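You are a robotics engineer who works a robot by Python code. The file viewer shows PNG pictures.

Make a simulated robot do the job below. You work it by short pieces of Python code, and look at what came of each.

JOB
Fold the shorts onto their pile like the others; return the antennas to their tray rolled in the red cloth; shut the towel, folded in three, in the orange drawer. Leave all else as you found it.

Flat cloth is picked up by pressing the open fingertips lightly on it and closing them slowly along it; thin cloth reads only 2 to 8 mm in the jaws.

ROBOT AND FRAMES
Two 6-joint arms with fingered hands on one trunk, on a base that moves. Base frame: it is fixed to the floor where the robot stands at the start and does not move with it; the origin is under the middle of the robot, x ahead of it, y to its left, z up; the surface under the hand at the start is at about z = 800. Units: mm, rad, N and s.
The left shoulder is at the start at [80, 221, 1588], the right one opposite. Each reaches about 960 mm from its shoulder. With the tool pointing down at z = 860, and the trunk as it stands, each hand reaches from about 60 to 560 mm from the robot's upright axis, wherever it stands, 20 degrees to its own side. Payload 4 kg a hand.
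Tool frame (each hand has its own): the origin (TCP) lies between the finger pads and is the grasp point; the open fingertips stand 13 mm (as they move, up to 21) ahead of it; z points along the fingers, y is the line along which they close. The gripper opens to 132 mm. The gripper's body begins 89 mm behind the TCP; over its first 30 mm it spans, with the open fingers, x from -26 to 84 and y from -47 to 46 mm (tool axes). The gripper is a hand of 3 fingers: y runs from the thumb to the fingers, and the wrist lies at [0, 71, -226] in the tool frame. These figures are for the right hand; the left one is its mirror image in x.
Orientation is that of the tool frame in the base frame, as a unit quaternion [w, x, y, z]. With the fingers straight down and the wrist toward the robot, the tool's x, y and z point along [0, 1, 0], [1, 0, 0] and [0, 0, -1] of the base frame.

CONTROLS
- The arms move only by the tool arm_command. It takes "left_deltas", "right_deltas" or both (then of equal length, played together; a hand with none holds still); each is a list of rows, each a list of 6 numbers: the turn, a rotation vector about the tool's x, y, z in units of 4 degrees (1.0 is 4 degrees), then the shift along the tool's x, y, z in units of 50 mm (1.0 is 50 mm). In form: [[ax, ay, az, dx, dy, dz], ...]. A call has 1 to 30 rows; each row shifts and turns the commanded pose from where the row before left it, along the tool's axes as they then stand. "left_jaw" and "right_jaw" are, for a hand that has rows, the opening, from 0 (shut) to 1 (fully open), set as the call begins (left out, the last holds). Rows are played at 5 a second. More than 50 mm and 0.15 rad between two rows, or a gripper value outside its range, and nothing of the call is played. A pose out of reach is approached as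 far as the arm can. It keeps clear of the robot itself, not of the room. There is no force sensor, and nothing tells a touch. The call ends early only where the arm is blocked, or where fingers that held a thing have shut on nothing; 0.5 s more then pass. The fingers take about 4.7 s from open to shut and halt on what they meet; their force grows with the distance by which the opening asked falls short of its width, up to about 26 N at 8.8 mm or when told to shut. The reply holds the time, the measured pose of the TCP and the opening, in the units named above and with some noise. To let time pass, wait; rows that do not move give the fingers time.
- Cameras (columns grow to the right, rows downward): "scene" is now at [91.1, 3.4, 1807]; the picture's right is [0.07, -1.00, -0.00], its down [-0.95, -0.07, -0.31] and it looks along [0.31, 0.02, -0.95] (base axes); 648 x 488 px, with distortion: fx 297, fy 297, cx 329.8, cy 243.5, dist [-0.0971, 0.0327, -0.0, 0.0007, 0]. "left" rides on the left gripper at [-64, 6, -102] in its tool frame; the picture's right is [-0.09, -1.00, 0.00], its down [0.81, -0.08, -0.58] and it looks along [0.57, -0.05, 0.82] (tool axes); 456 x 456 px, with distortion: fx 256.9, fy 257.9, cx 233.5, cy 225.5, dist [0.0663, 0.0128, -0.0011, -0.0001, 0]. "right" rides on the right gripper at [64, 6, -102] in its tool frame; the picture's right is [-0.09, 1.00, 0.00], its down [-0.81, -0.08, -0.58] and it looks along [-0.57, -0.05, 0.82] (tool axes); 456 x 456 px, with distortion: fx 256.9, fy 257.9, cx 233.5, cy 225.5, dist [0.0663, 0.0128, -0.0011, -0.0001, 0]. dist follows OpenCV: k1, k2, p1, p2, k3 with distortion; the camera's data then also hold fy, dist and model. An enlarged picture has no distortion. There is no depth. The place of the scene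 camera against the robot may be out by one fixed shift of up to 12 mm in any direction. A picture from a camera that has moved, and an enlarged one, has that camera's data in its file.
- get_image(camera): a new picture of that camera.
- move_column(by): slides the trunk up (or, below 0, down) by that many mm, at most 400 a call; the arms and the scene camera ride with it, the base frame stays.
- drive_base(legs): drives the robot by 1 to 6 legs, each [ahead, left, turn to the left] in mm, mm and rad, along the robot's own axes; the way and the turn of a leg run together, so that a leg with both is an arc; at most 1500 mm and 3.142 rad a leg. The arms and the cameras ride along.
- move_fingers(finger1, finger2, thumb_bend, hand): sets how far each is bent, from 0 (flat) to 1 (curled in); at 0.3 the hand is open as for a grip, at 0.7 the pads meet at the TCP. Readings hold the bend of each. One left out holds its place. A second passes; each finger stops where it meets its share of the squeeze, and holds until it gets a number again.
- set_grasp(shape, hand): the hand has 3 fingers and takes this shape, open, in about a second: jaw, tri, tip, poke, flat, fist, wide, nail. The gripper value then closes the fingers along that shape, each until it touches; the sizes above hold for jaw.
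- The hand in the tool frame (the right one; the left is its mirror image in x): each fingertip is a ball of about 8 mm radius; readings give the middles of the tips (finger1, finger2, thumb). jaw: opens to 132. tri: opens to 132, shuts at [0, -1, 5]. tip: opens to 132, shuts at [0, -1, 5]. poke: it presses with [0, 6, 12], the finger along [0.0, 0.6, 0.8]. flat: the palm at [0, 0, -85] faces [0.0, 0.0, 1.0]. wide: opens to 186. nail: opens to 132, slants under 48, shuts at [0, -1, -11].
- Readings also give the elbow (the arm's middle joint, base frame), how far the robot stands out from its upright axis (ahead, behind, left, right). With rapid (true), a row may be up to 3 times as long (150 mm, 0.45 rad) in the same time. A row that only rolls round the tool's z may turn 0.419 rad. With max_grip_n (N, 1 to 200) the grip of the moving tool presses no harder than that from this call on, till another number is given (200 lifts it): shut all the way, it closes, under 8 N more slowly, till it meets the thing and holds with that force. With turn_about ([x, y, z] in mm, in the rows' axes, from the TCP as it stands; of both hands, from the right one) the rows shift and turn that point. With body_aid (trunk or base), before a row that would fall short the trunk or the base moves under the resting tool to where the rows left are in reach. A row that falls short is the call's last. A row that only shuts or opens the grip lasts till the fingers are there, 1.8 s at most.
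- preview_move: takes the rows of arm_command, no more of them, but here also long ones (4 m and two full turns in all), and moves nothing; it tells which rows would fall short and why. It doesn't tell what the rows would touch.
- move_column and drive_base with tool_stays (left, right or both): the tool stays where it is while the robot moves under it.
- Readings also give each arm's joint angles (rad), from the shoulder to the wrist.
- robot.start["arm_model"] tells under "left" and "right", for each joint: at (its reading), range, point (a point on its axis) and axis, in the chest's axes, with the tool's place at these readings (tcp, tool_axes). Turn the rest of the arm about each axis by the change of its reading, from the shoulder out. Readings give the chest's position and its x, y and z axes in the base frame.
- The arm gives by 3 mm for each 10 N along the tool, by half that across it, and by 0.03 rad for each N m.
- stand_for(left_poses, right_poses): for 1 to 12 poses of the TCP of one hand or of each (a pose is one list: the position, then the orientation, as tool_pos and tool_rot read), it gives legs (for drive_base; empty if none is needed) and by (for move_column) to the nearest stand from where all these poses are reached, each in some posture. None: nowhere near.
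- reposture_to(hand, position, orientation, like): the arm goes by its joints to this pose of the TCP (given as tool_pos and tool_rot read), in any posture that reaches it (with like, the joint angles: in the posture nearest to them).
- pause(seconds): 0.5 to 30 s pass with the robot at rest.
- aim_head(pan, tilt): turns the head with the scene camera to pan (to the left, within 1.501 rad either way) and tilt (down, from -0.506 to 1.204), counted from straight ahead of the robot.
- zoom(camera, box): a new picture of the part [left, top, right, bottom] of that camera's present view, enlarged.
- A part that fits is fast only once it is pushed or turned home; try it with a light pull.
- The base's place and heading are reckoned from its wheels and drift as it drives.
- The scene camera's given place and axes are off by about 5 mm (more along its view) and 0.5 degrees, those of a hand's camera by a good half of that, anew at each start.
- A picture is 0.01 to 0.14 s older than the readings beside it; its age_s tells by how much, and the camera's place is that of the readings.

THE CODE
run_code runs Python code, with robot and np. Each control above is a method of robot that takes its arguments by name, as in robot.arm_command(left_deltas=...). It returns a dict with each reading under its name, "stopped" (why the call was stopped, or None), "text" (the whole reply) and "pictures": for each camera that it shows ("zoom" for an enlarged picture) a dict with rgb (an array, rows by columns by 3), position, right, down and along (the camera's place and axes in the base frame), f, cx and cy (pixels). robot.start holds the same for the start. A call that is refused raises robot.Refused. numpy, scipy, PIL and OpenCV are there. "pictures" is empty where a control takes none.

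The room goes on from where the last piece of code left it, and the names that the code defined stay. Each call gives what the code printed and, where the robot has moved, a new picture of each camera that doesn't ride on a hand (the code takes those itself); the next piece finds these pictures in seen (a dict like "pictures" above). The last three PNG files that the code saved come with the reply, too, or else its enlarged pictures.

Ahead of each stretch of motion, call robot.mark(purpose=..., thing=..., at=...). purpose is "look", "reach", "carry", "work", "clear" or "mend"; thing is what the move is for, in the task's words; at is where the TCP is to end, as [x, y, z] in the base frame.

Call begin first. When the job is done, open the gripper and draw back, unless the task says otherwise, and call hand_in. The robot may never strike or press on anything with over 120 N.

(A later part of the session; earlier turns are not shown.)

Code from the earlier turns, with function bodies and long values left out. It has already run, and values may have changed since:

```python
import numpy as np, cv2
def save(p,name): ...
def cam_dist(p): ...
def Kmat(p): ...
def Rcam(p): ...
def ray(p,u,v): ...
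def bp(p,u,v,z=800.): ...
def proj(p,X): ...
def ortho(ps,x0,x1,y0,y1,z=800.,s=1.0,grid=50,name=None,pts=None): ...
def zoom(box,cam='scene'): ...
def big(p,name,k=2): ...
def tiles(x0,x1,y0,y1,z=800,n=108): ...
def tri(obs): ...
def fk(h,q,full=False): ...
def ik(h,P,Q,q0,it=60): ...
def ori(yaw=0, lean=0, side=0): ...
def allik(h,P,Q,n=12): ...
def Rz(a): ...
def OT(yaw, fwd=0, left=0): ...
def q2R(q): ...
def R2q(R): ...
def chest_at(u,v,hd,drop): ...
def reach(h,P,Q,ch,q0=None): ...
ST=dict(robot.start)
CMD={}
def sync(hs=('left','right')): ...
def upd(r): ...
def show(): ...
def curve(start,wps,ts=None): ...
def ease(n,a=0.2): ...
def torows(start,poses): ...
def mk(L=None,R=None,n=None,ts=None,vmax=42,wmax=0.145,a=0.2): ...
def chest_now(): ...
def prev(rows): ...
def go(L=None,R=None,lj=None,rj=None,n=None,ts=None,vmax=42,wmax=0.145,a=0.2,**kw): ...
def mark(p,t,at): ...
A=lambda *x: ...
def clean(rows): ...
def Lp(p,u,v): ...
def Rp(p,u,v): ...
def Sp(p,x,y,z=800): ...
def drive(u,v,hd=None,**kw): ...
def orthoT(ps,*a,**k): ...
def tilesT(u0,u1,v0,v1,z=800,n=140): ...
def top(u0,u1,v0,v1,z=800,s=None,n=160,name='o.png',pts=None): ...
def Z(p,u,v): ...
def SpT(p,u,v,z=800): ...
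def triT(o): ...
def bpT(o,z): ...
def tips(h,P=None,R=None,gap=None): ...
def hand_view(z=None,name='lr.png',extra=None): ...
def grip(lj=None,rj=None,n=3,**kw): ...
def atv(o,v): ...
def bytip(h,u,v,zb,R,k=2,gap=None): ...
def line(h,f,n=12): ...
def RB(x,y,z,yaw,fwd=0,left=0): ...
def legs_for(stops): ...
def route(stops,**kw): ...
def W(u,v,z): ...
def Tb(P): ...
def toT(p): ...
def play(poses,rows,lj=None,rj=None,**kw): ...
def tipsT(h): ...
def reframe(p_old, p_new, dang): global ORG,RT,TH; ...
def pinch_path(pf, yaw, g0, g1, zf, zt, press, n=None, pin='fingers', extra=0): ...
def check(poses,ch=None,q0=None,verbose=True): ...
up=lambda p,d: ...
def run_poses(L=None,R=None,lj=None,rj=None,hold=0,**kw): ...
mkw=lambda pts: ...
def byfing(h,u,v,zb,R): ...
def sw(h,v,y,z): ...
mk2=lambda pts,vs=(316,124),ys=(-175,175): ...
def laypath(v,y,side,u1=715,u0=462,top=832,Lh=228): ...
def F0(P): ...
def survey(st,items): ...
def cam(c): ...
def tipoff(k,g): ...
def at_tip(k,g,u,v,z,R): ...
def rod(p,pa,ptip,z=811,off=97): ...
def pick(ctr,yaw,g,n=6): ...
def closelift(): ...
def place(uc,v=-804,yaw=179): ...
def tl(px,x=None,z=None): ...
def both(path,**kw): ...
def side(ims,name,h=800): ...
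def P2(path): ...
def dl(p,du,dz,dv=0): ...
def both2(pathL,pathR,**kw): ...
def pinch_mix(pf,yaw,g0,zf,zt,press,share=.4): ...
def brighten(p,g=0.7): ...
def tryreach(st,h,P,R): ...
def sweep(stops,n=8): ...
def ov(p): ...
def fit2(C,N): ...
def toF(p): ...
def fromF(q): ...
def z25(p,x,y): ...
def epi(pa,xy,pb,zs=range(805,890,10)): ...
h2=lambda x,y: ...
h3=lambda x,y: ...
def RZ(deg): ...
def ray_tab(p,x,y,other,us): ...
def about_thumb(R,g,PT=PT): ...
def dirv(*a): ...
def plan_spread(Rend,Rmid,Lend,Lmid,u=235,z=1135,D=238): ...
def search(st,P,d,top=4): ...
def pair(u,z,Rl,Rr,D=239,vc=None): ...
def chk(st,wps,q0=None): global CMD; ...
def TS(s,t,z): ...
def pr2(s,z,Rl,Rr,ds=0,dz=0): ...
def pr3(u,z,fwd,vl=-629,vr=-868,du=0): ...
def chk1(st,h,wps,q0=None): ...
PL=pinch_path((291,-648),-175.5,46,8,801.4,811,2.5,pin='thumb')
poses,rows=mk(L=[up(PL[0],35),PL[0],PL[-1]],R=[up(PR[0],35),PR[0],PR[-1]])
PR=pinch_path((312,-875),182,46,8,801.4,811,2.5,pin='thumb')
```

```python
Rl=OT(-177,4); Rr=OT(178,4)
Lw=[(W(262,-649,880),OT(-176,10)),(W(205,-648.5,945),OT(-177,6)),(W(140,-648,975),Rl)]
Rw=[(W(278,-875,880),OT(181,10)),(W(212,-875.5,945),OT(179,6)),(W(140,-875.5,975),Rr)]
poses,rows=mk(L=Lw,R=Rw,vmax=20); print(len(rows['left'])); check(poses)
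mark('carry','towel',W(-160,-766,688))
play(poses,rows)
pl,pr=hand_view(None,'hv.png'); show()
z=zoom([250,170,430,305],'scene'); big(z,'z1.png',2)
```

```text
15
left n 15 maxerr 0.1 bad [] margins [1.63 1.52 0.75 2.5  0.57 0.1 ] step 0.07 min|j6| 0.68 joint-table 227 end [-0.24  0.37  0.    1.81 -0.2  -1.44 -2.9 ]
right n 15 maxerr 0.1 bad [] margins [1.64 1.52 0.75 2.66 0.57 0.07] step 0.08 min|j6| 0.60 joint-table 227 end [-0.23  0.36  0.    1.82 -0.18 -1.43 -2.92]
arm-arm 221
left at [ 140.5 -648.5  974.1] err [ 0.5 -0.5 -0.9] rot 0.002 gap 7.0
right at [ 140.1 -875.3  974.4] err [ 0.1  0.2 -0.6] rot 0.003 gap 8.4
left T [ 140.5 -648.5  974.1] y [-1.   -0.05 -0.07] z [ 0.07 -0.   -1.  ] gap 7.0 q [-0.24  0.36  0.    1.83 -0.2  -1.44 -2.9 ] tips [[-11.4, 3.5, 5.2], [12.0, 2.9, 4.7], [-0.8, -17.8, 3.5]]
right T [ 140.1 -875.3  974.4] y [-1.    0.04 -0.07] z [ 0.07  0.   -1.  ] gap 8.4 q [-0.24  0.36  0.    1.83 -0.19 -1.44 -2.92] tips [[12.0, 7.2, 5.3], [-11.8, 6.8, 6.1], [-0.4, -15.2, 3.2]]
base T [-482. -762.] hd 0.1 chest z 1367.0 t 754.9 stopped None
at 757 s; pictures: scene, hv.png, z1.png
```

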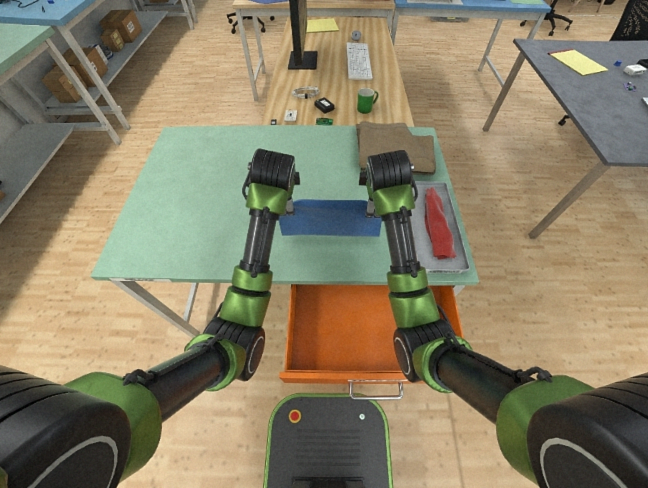

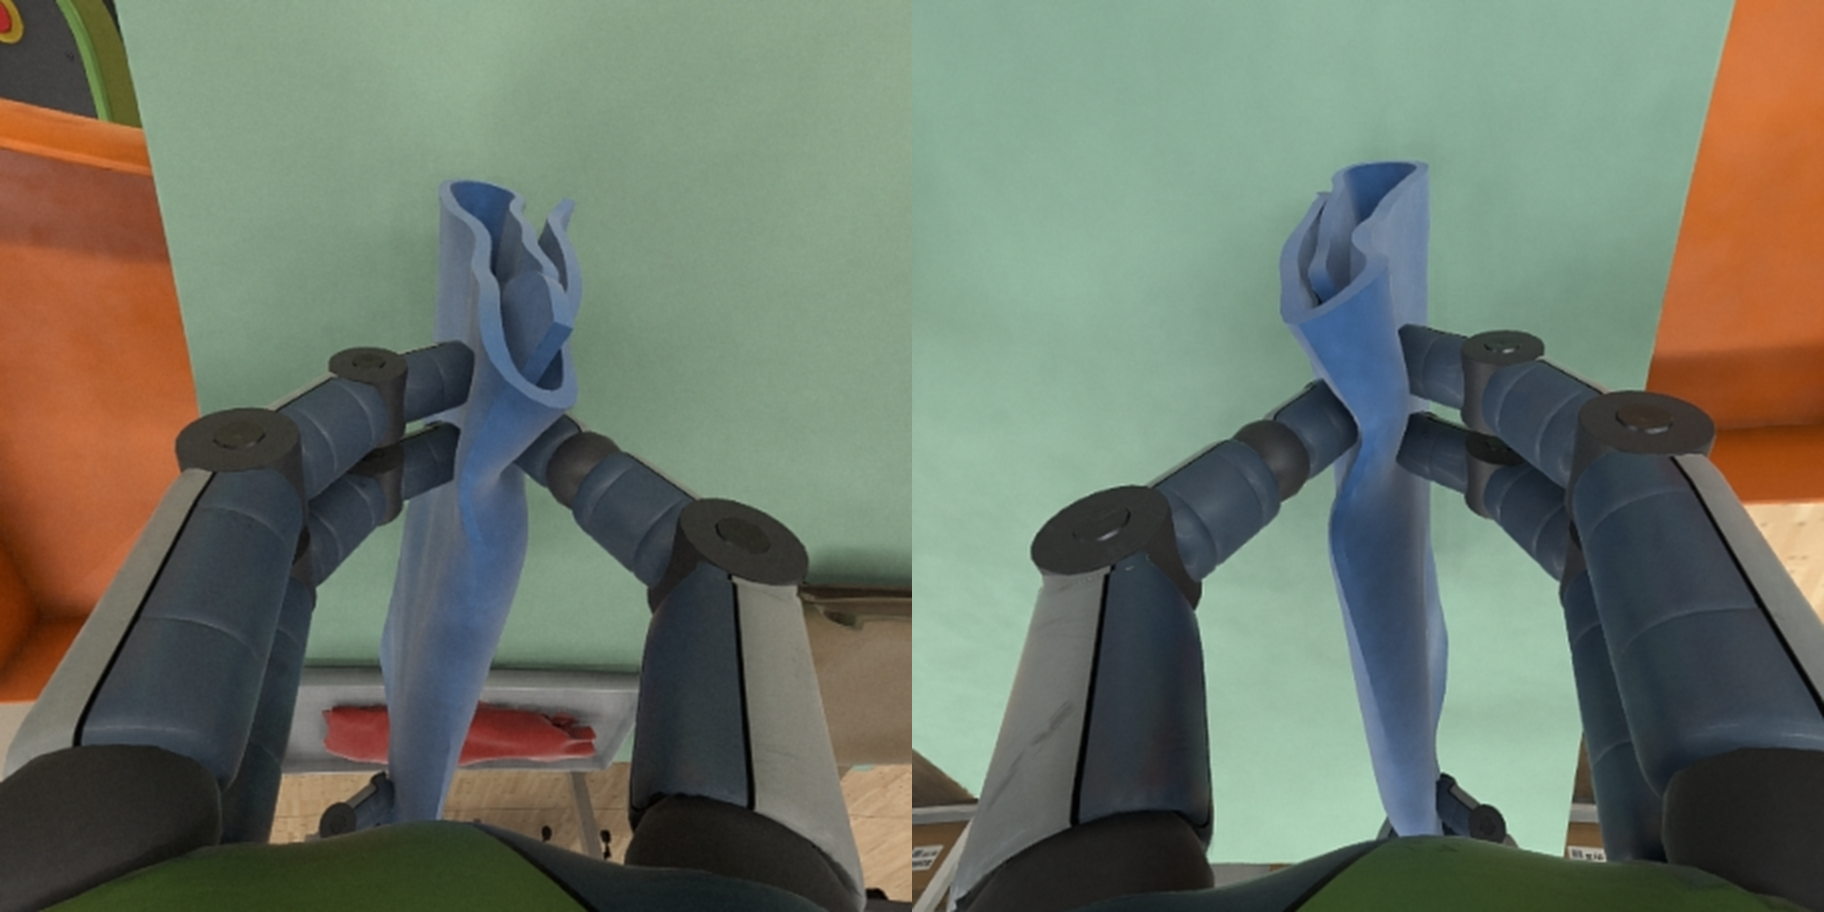

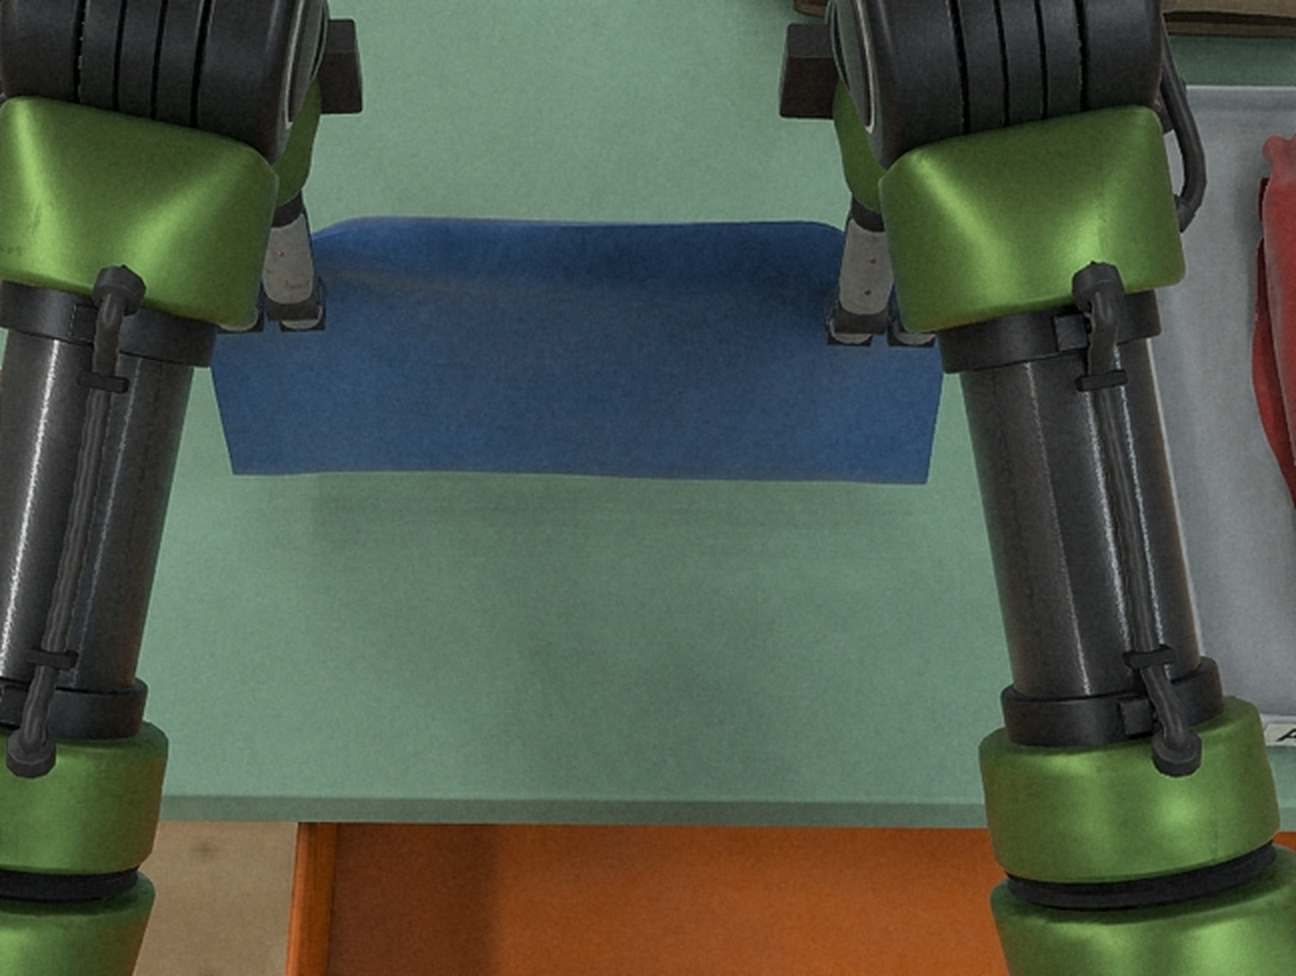

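```python
print(triT([Lp(pl,455,182),(z,233/2,473/2)]) , triT([Rp(pr,1420,164),(z,925/2,483/2)]))
drive(-690,-860)
show()
pl,pr=hand_view(None,'hv.png')
z=zoom([200,150,470,352],'scene'); big(z,'z1.png',2)
```

```text
(array([ 142.3, -615.5,  844.3]), [1.9, 1.9]) (array([ 131.2, -911.3,  852. ]), [1.5, 1.5])
left T [ -62.  -746.5  974. ] y [-1.   -0.05 -0.07] z [ 0.07 -0.   -1.  ] gap 7.0 q [-0.24  0.36  0.    1.83 -0.2  -1.44 -2.9 ] tips [[-11.4, 3.5, 5.2], [12.0, 2.9, 4.7], [-0.8, -17.8, 3.5]]
right T [ -62.  -973.6  974. ] y [-1.    0.04 -0.07] z [ 0.07  0.   -1.  ] gap 8.4 q [-0.24  0.36  0.    1.83 -0.19 -1.44 -2.92] tips [[12.0, 7.2, 5.3], [-11.8, 6.8, 6.1], [-0.4, -15.2, 3.2]]
base T [-688. -861.] hd -0.1 chest z 1367.0 t 759.7 stopped None
at 761 s; pictures: scene, hv.png, z1.png
```

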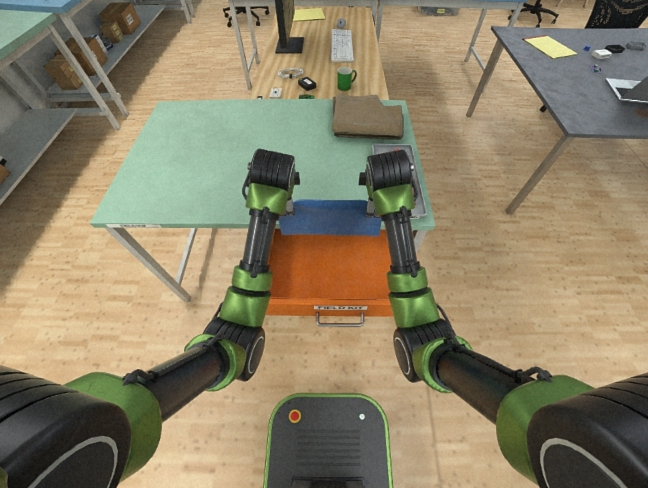

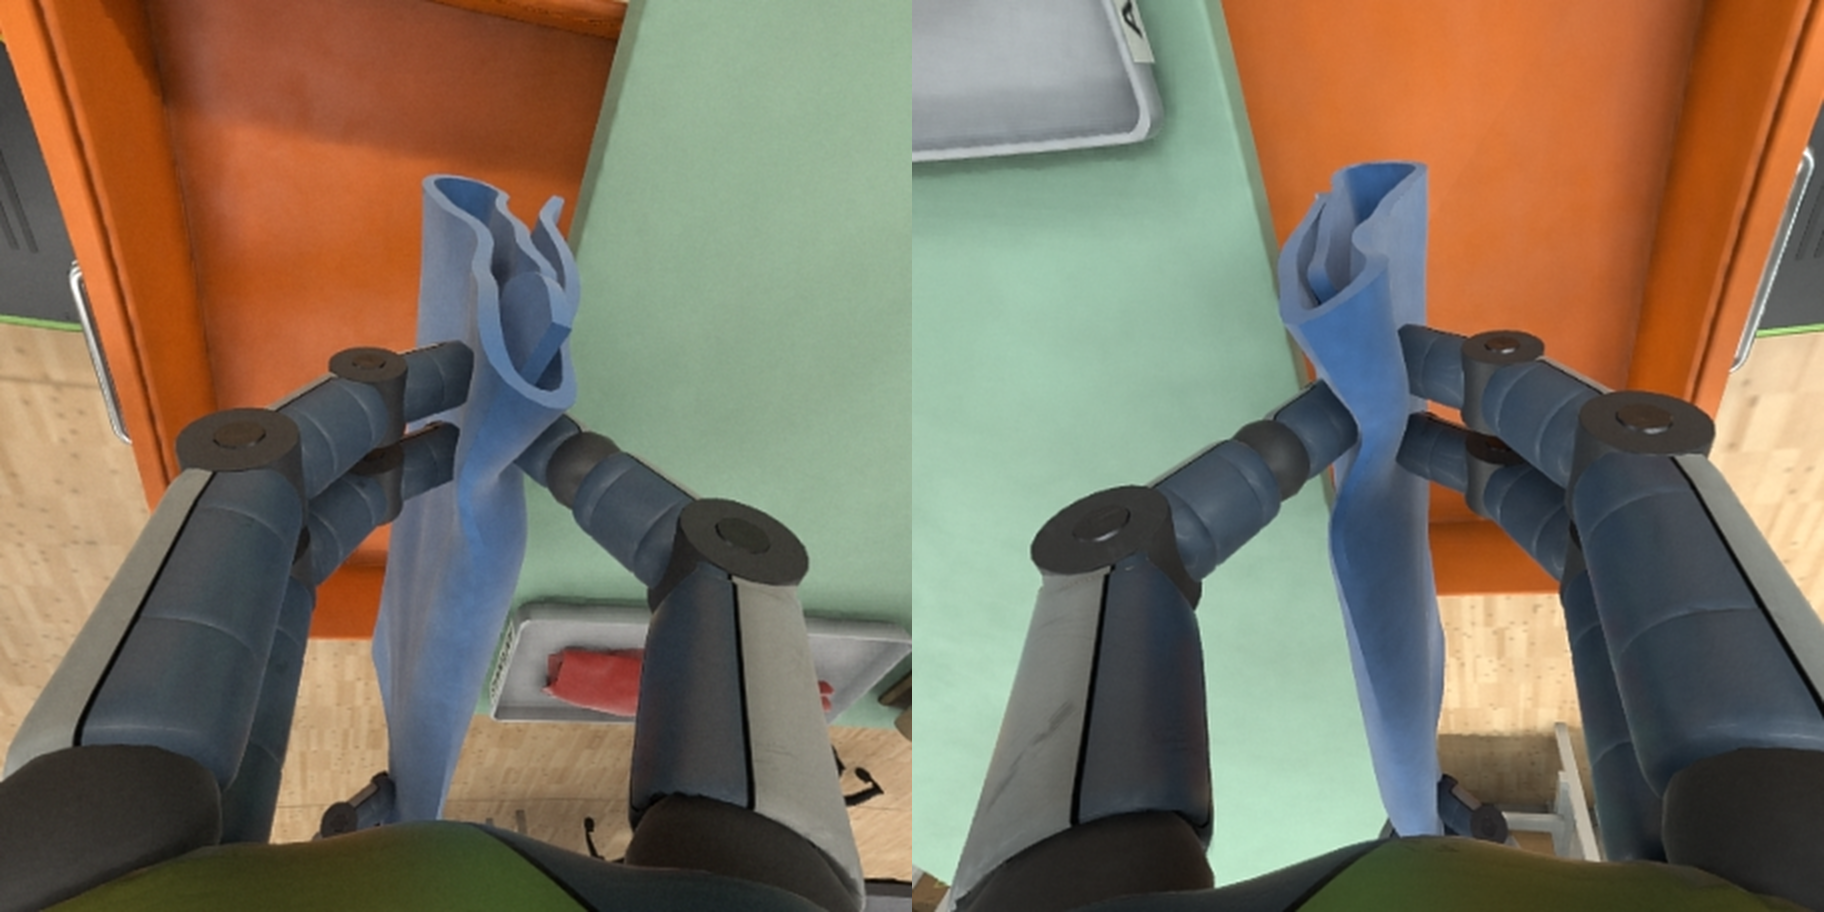

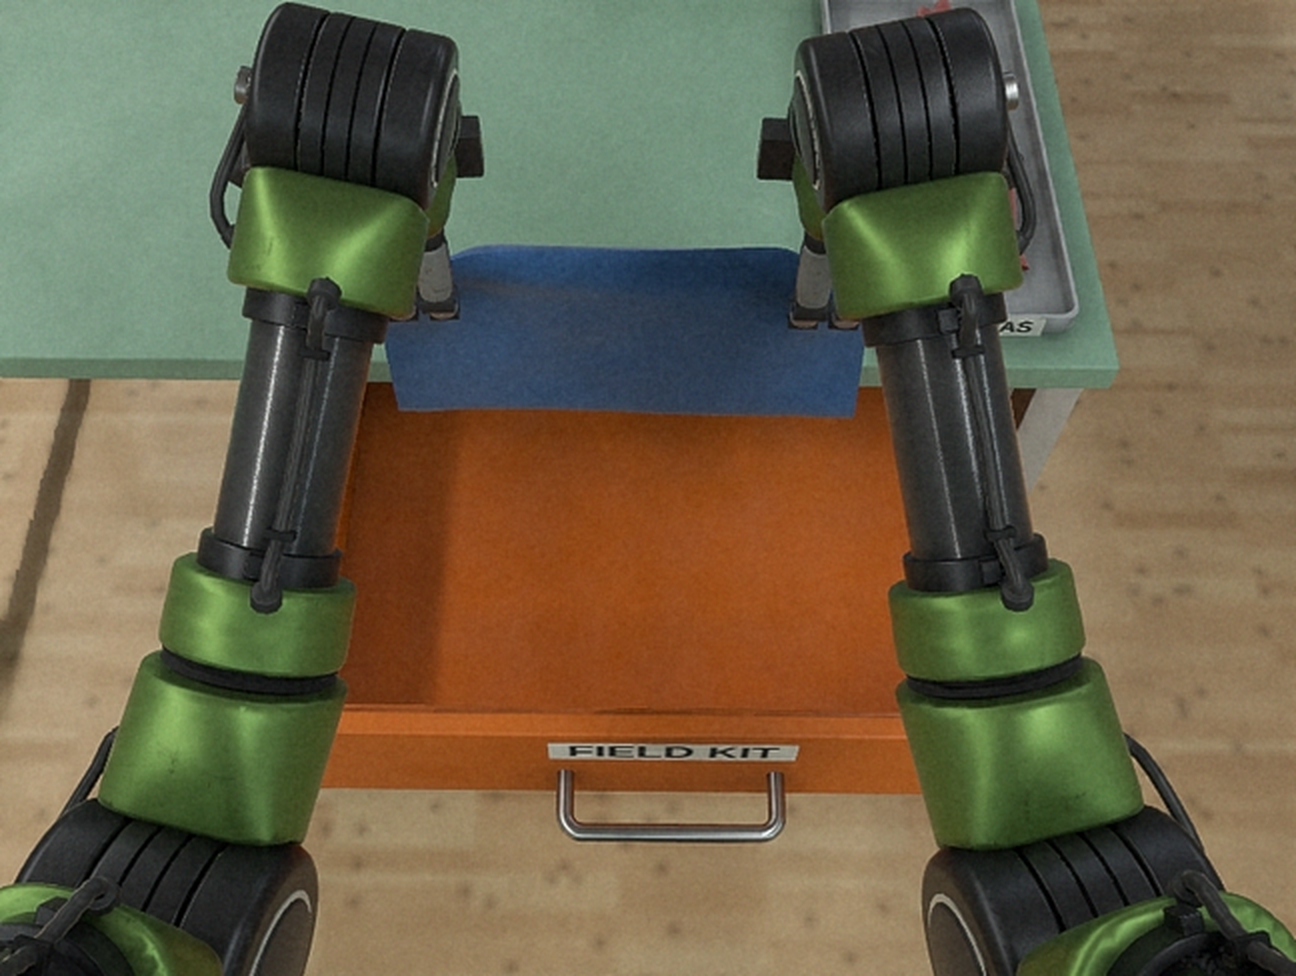

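```python
print('table edge top',[bpT(o,801).round(0) for o in [Lp(pl,640,0),Lp(pl,604,150),Rp(pr,1222,30),Rp(pr,1272,250),(z,100/2,359/2),(z,1100/2,369/2)]])
print('front wall floor line',[bpT(o,668).round(0) for o in [Lp(pl,163,105),Lp(pl,215,400),Rp(pr,1690,100),Rp(pr,1632,370)]])
print('front wall top inner',[bpT(o,760).round(0) for o in [Lp(pl,62,80),Lp(pl,150,390),Rp(pr,1762,110),Rp(pr,1700,370),(z,400/2,706/2),(z,880/2,711/2)]])
print('left wall floor',[bpT(o,668).round(0) for o in [Lp(pl,520,20),Lp(pl,610,39),Rp(pr,1480,522)]])
print('right wall floor',[bpT(o,668).round(0) for o in [Lp(pl,350,566)]], 'top', bpT(Lp(pl,350,637),760).round(0))
print('handle',triT([Lp(pl,76,272),(z,570/2,831/2)]),triT([Lp(pl,122,438),(z,775/2,833/2)]),triT([Rp(pr,1738,365),(z,570/2,831/2)]),triT([Rp(pr,1808,155),(z,775/2,833/2)]))
print('bar at 701',bpT((z,672/2,833/2),701).round(0))
```

```text
table edge top [array([   8., -652.,  801.]), array([  10., -700.,  801.]), array([    7., -1057.,   801.]), array([   9., -973.,  801.]), array([  15., -485.,  801.]), array([    4., -1202.,   801.])]
front wall floor line [array([-231., -727.,  668.]), array([-233., -935.,  668.]), array([-234., -994.,  668.]), array([-230., -812.,  668.])]
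front wall top inner [array([-237., -716.,  760.]), array([-236., -875.,  760.]), array([-230., -994.,  760.]), array([-236., -858.,  760.]), array([-234., -716.,  760.]), array([ -238., -1026.,   760.])]
left wall floor [array([ -20., -654.,  668.]), array([  37., -655.,  668.]), array([-103., -646.,  668.])]
right wall floor [array([ -117., -1139.,   668.])] top [ -106. -1137.   760.]
handle (array([-295. , -826.4,  695.8]), [1.7, 1.7]) (array([-297.6, -960.8,  697.4]), [0.5, 0.5]) (array([-294.6, -823.8,  694.3]), [1.2, 1.2]) (array([-295.8, -959.1,  692.4]), [1.9, 1.9])
bar at 701 [-299. -892.  701.]
at 761 s; pictures: none, as the robot has not moved
```

```python
def tool_hit(h,o,x):
    p=o[0]; a=bpT(o,700); b=bpT(o,600)
    P=np.array(ST[h+'_tool_pos']); R=q2R(ST[h+'_tool_rot'])
    a=R.T@(W(*a)-P); b=R.T@(W(*b)-P); t=(x-a[0])/(b[0]-a[0]); return (a+t*(b-a)).round(0)
for px in [(238,437),(176,445),(366,362),(328,362),(92,442),(12,460),(236,358),(192,360),(742,528),(808,560)]:
    print(px,tool_hit('left',Lp(pl,*px),-22 if px[0]<500 else -10))
VL,VR=-775.5,-1003
path=[(-40,900,4),(-28,830,4),(-29,797,4),(-46,782,6),(-86,755,10),(-124,720,13)]
Lw=[(W(u,VL+(8 if z==900 else 0),z),OT(-177,f)) for u,z,f in path]; Rw=[(W(u,VR+(8 if z==900 else 0),z),OT(178,f)) for u,z,f in path]
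poses,rows=mk(L=Lw,R=Rw,vmax=18); print(len(rows['left'])); check(poses)
print([Tb(p[0]).round(0)[[0,2]].tolist() for p in poses['left']])
```

```text
(238, 437) [-22.  32. -44.]
(176, 445) [-22.  39. -46.]
(366, 362) [-22.  19. -17.]
(328, 362) [-22.  25. -19.]
(92, 442) [-22.  48. -47.]
(12, 460) [-22.  54. -52.]
(236, 358) [-22.  41. -20.]
(192, 360) [-22.  46. -23.]
(742, 528) [-10. -45. -41.]
(808, 560) [-10. -52. -47.]
22
left n 22 maxerr 0.1 bad [] margins [1.5  1.19 0.76 2.32 0.59 0.11] step 0.05 min|j6| 0.67 joint-table 243 end [-0.37  0.04  0.    1.44 -0.54 -0.67 -2.43]
right n 22 maxerr 0.1 bad [] margins [1.64 1.14 0.76 2.52 0.59 0.07] step 0.05 min|j6| 0.60 joint-table 243 end [-0.21 -0.01  0.    1.49 -0.34 -0.6  -2.7 ]
arm-arm 221
[[-61.0, 970.0], [-58.0, 963.0], [-54.0, 952.0], [-50.0, 938.0], [-46.0, 923.0], [-42.0, 908.0], [-38.0, 892.0], [-35.0, 876.0], [-31.0, 860.0], [-29.0, 844.0], [-28.0, 828.0], [-28.0, 811.0], [-29.0, 796.0], [-42.0, 785.0], [-55.0, 775.0], [-69.0, 766.0], [-83.0, 757.0], [-95.0, 747.0], [-107.0, 737.0], [-115.0, 729.0], [-121.0, 723.0], [-124.0, 720.0]]
at 761 s; pictures: none, as the robot has not moved
```

```python
mark('carry','towel',W(-150,VL,687))
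play(poses,rows)
pl,pr=hand_view(None,'hv.png'); show()
z=zoom([230,190,430,340],'scene'); big(z,'z1.png',2)
```

```text
left at [-124.1 -776.1  720.9] err [-0.1 -0.6  0.9] rot 0.004 gap 7.3
right at [ -124.5 -1002.8   720.8] err [-0.5  0.2  0.8] rot 0.003 gap 8.7
left T [-124.1 -776.1  720.9] y [-0.97 -0.05 -0.22] z [ 0.22 -0.   -0.98] gap 7.3 q [-0.37  0.04  0.    1.45 -0.54 -0.68 -2.44] tips [[-12.0, 1.6, 5.1], [12.0, 2.9, 4.7], [-0.8, -17.8, 3.5]]
right T [ -124.5 -1002.8   720.8] y [-0.97  0.04 -0.22] z [ 0.22  0.   -0.97] gap 8.7 q [-0.22 -0.01  0.    1.5  -0.34 -0.61 -2.7 ] tips [[12.2, 7.0, 4.8], [-11.8, 7.3, 3.1], [-0.4, -15.2, 3.2]]
base T [-688. -861.] hd -0.1 chest z 1367.0 t 766.1 stopped None
at 766 s; pictures: scene, hv.png, z1.png
```

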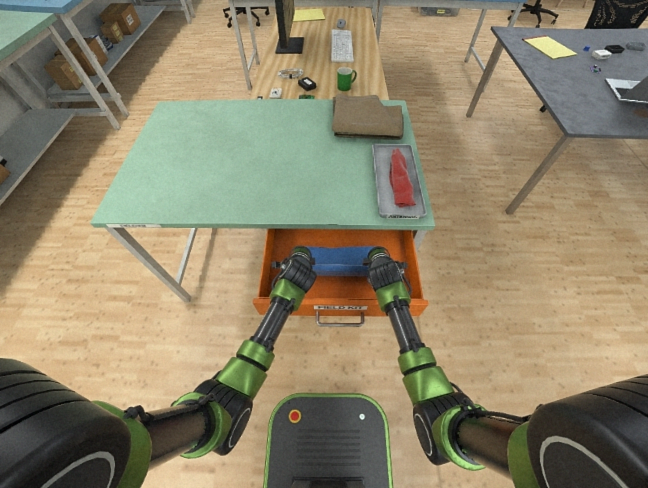

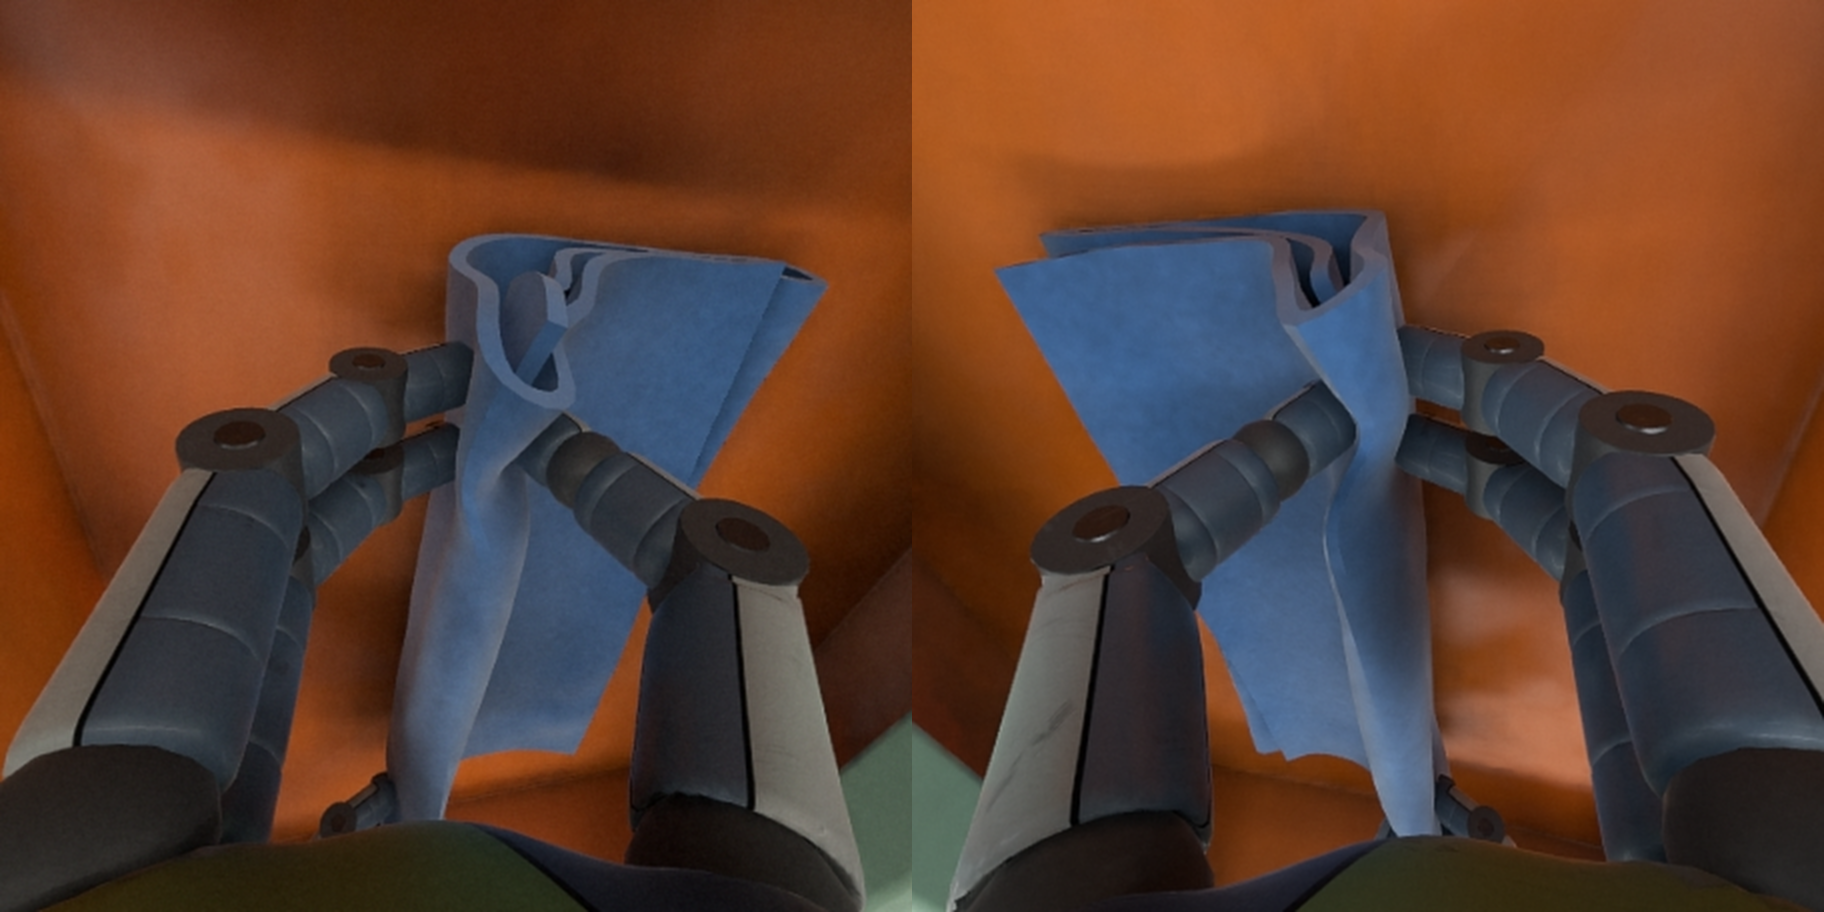

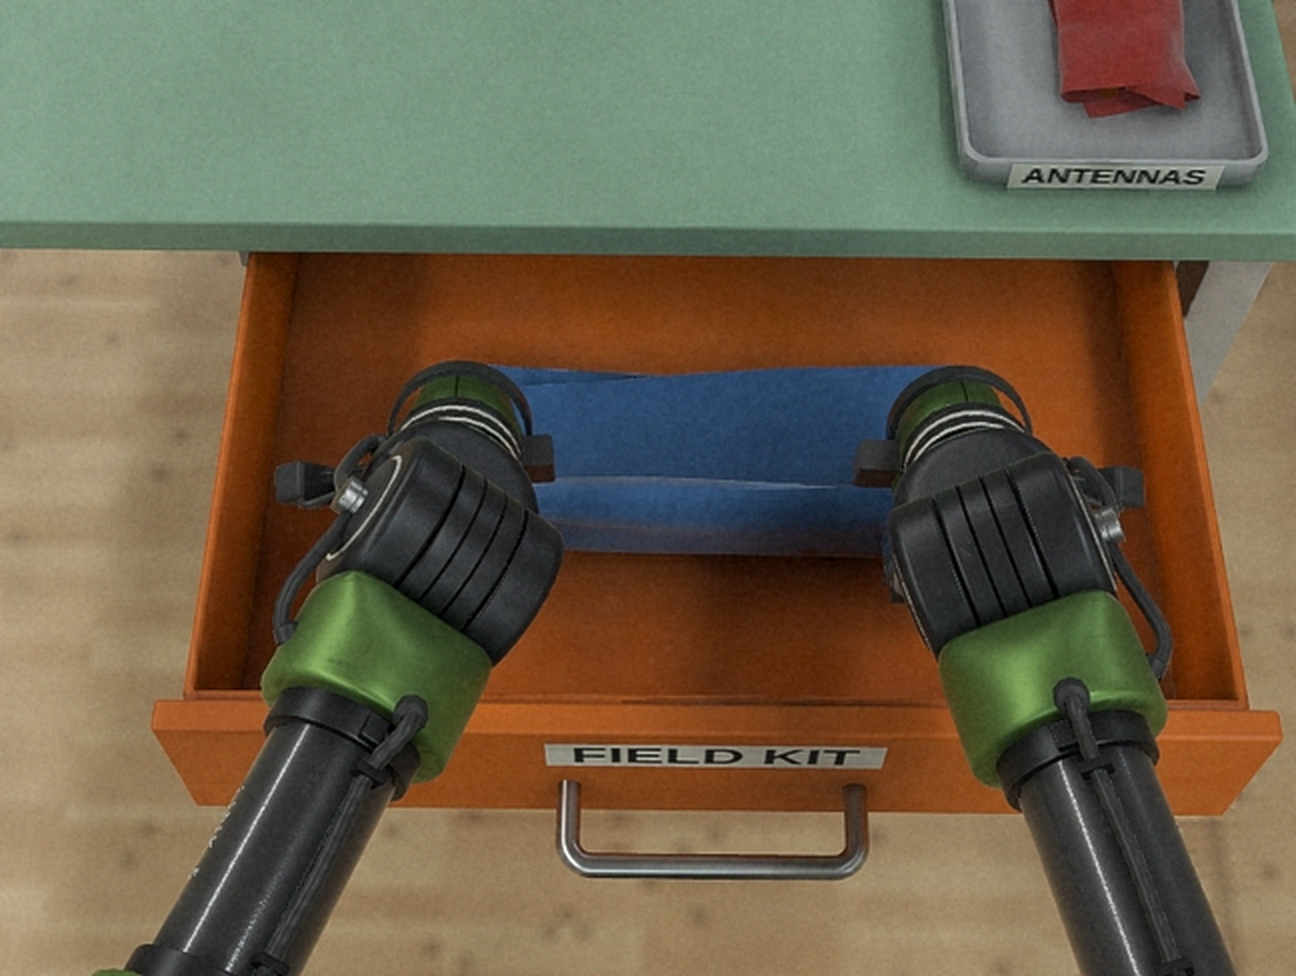

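```python
print('far-left fold',triT([Lp(pl,826,284),Rp(pr,1288,760)]))
print('far-left flap',triT([Lp(pl,784,263),Rp(pr,1262,752)]))
print('far-right flap',triT([Lp(pl,577,752),Rp(pr,996,270)]))
print('far fold right',bpT(Rp(pr,1042,235),674).round(0))
print('bottom bend',bpT(Lp(pl,452,255),685).round(0),bpT(Rp(pr,1382,213),685).round(0))
```

```text
far-left fold (array([ -22.1, -744.3,  697.9]), [3.5, 3.5])
far-left flap (array([ -12.5, -744.1,  687.9]), [8.0, 8.0])
far-right flap (array([   -6.3, -1033.1,   691.8]), [2.3, 2.3])
far fold right [   -6. -1038.   674.]
bottom bend [-121. -747.  685.] [ -119. -1039.   685.]
at 766 s; pictures: none, as the robot has not moved
```

```python
Lw=[(W(-136,VL,702),OT(-177,13)),(W(-142,VL,688.5),OT(-177,13))]; Rw=[(W(-136,VR,702),OT(178,13)),(W(-142,VR,688.5),OT(178,13))]
go(L=Lw,R=Rw,vmax=10)
def open_path(h,yaw,g0,g1,f0,f1,n,rise=1.0):
    P,R=CMD[h]; T=P+R@A(0,-g0/2-9,4); out=[]
    for s in np.linspace(0,1,n+1)[1:]:
        g=g0+(g1-g0)*s; Rn=OT(yaw,f0+(f1-f0)*s); out.append((T+A(0,0,rise*s)-Rn@A(0,-g/2-9,4),Rn))
    return out
OL=open_path('left',-177,6,44,13,4,7); OR=open_path('right',178,6,44,13,4,7)
print(Tb(OL[-1][0]).round(1),Tb(OR[-1][0]).round(1))
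mark('clear','towel',OL[-1][0])
run_poses(L=OL,R=OR,lj=44,rj=44,hold=1)
pl,pr=hand_view(None,'hv.png'); show()
z=zoom([260,225,420,345],'scene'); big(z,'z1.png',2)
```

```text
left at [-142.1 -776.1  690.4] err [-0.1 -0.6  1.9] rot 0.005 gap 7.3
right at [ -142.  -1002.3   690.4] err [0.  0.7 1.9] rot 0.002 gap 8.7
[-160.6 -776.5  690.1] [ -160.6 -1002.3   690.1]
left at [-160.8 -776.4  691.5] err [-0.2  0.1  1.4] rot 0.001 gap 44.0
right at [ -160.7 -1002.2   691.3] err [-0.1  0.1  1.2] rot 0.008 gap 44.2
left T [-160.8 -776.4  691.5] y [-1.   -0.05 -0.07] z [ 0.07  0.   -1.  ] gap 44.0 q [-0.38  0.04  0.    1.41 -0.43 -0.77 -2.5 ] tips [[-12.0, 29.9, 4.6], [11.9, 29.0, 5.2], [0.0, -30.5, 4.3]]
right T [ -160.7 -1002.2   691.3] y [-1.    0.03 -0.08] z [ 0.08  0.   -1.  ] gap 44.2 q [-0.22 -0.02  0.    1.46 -0.26 -0.7  -2.75] tips [[12.5, 30.1, 5.4], [-12.4, 30.2, 4.9], [-0.1, -30.0, 4.9]]
base T [-688. -861.] hd -0.1 chest z 1367.0 t 769.9 stopped None
at 770 s; pictures: scene, hv.png, z1.png
```

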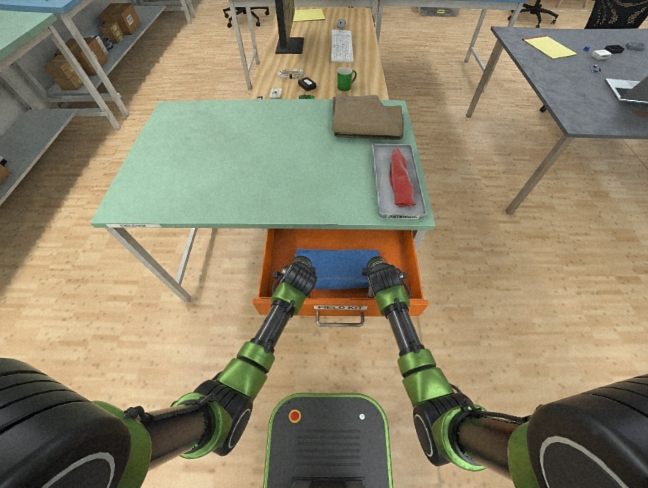

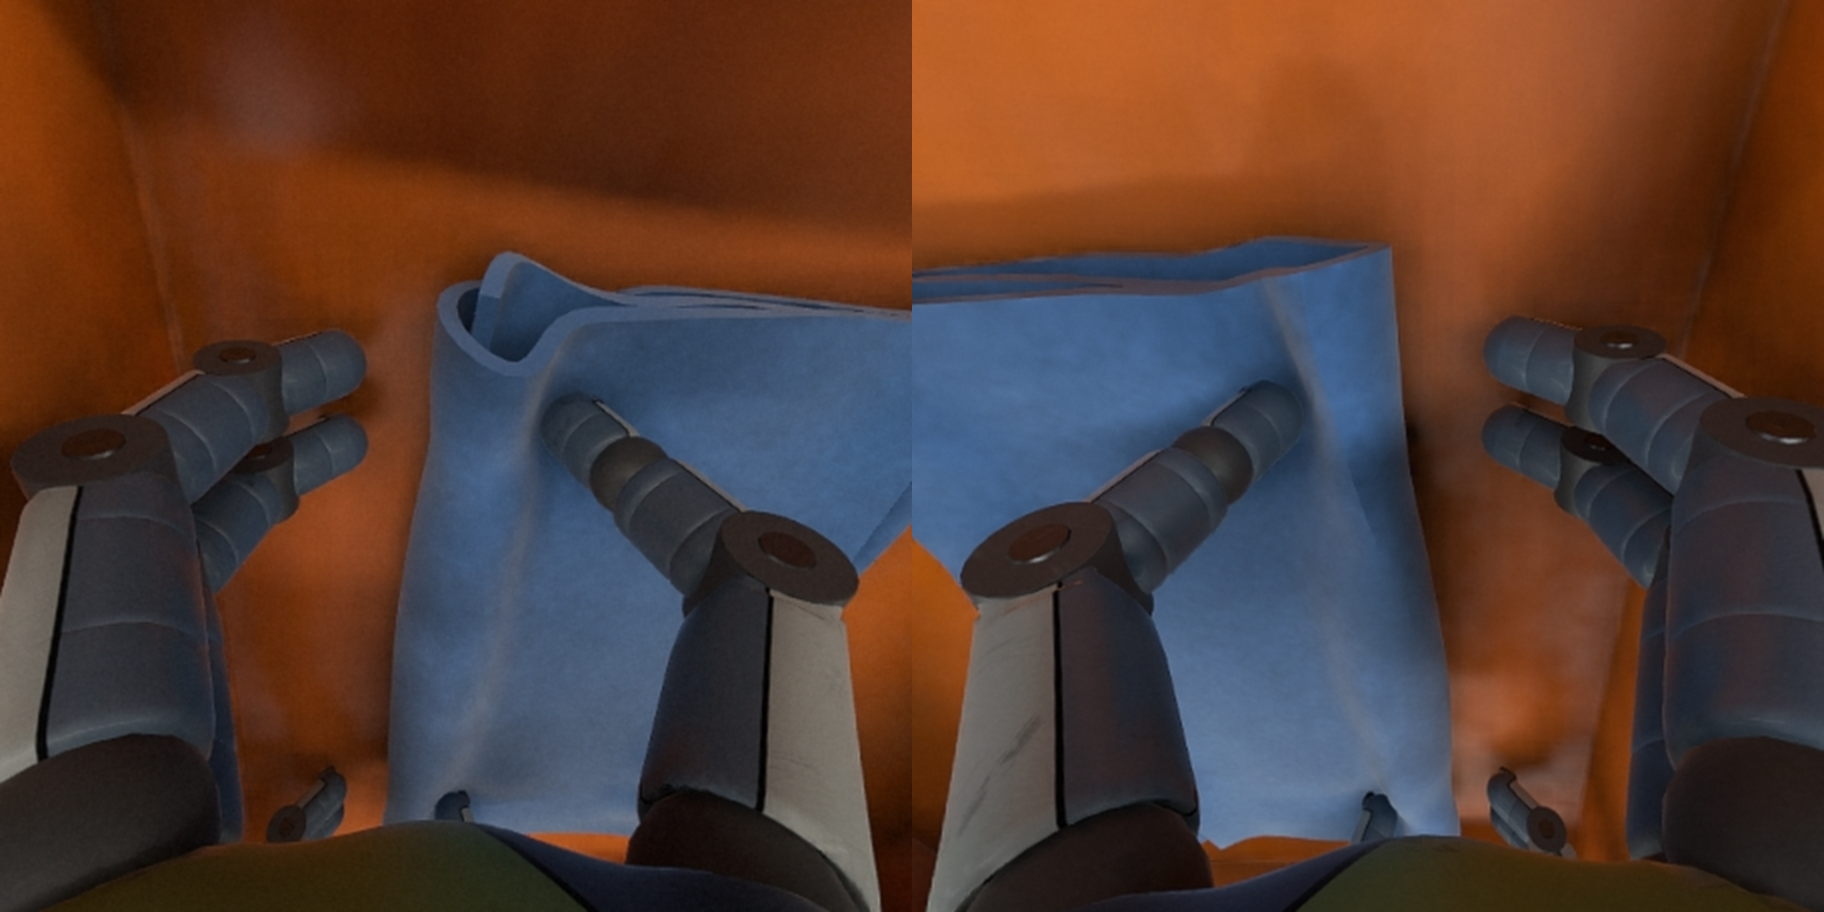

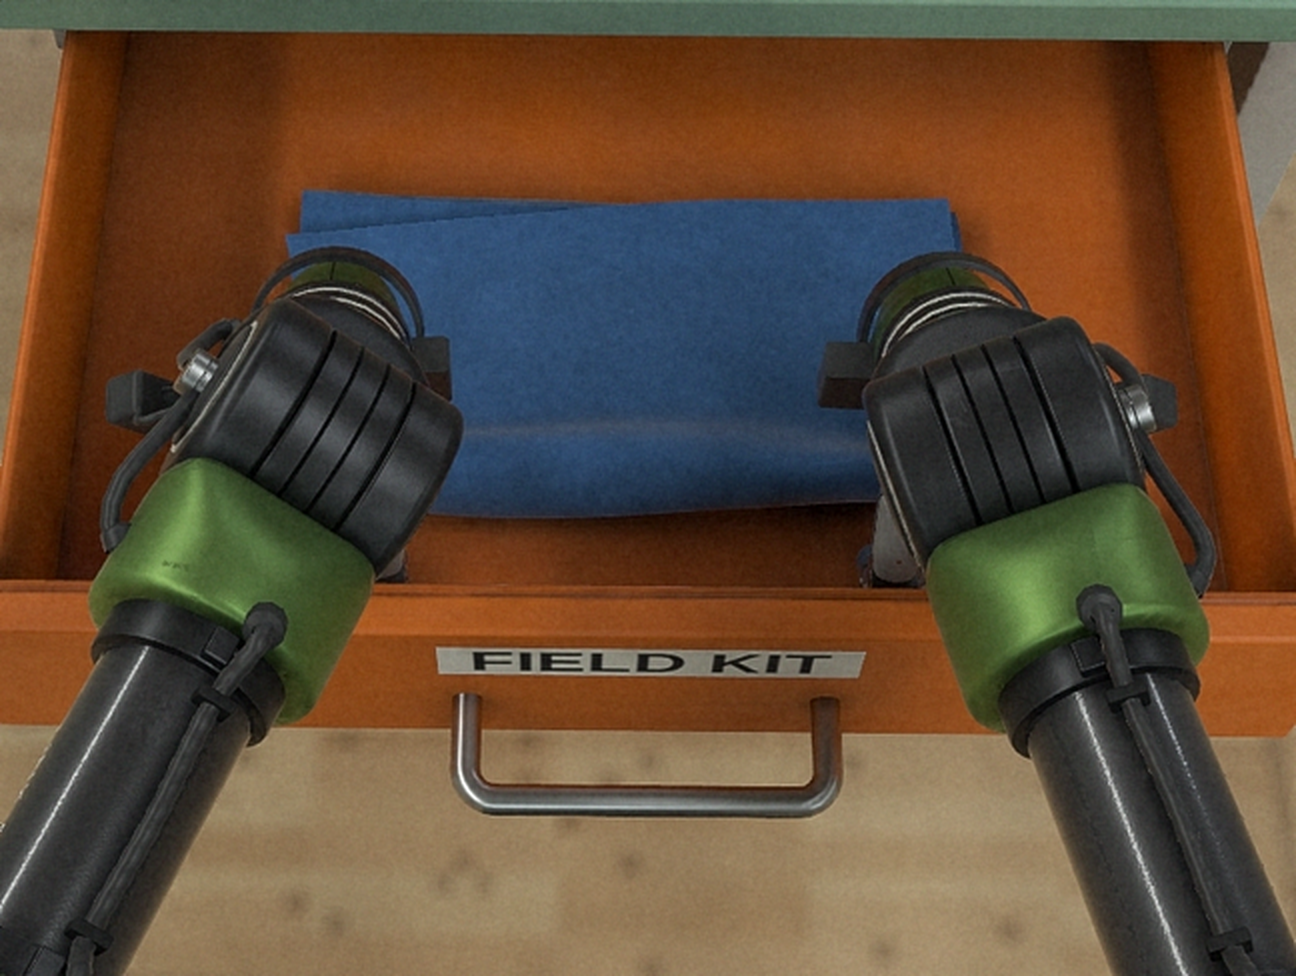

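```python
Lw=[(W(-159,VL-1,725),OT(-177,4)),(W(-158,VL+4,805),OT(-177,6))]; Rw=[(W(-159,VR,725),OT(178,4)),(W(-158,VR+4,805),OT(178,6))]
mark('clear','towel',Lw[-1][0])
go(L=Lw,R=Rw,vmax=22)
pl,pr=hand_view(None,'hv.png'); show()
z=zoom([260,225,420,345],'scene'); big(z,'z1.png',2)
```

```text
left at [-158.8 -771.9  805.6] err [-0.8 -0.4  0.6] rot 0.002 gap 44.2
right at [-158.5 -999.1  804.9] err [-0.5 -0.1 -0.1] rot 0.006 gap 44.5
left T [-158.8 -771.9  805.6] y [-0.99 -0.05 -0.11] z [ 0.11  0.   -0.99] gap 44.2 q [-0.37 -0.    0.    1.78 -0.35 -1.04 -2.65] tips [[-12.0, 29.9, 4.6], [11.9, 29.0, 5.2], [-0.9, -31.4, 4.3]]
right T [-158.5 -999.1  804.9] y [-0.99  0.03 -0.1 ] z [ 0.1   0.   -0.99] gap 44.5 q [-0.23 -0.05  0.    1.82 -0.22 -1.   -2.83] tips [[12.5, 30.1, 5.4], [-12.4, 30.2, 4.9], [0.2, -30.8, 3.9]]
base T [-688. -861.] hd -0.1 chest z 1367.0 t 771.8 stopped None
at 772 s; pictures: scene, hv.png, z1.png
```

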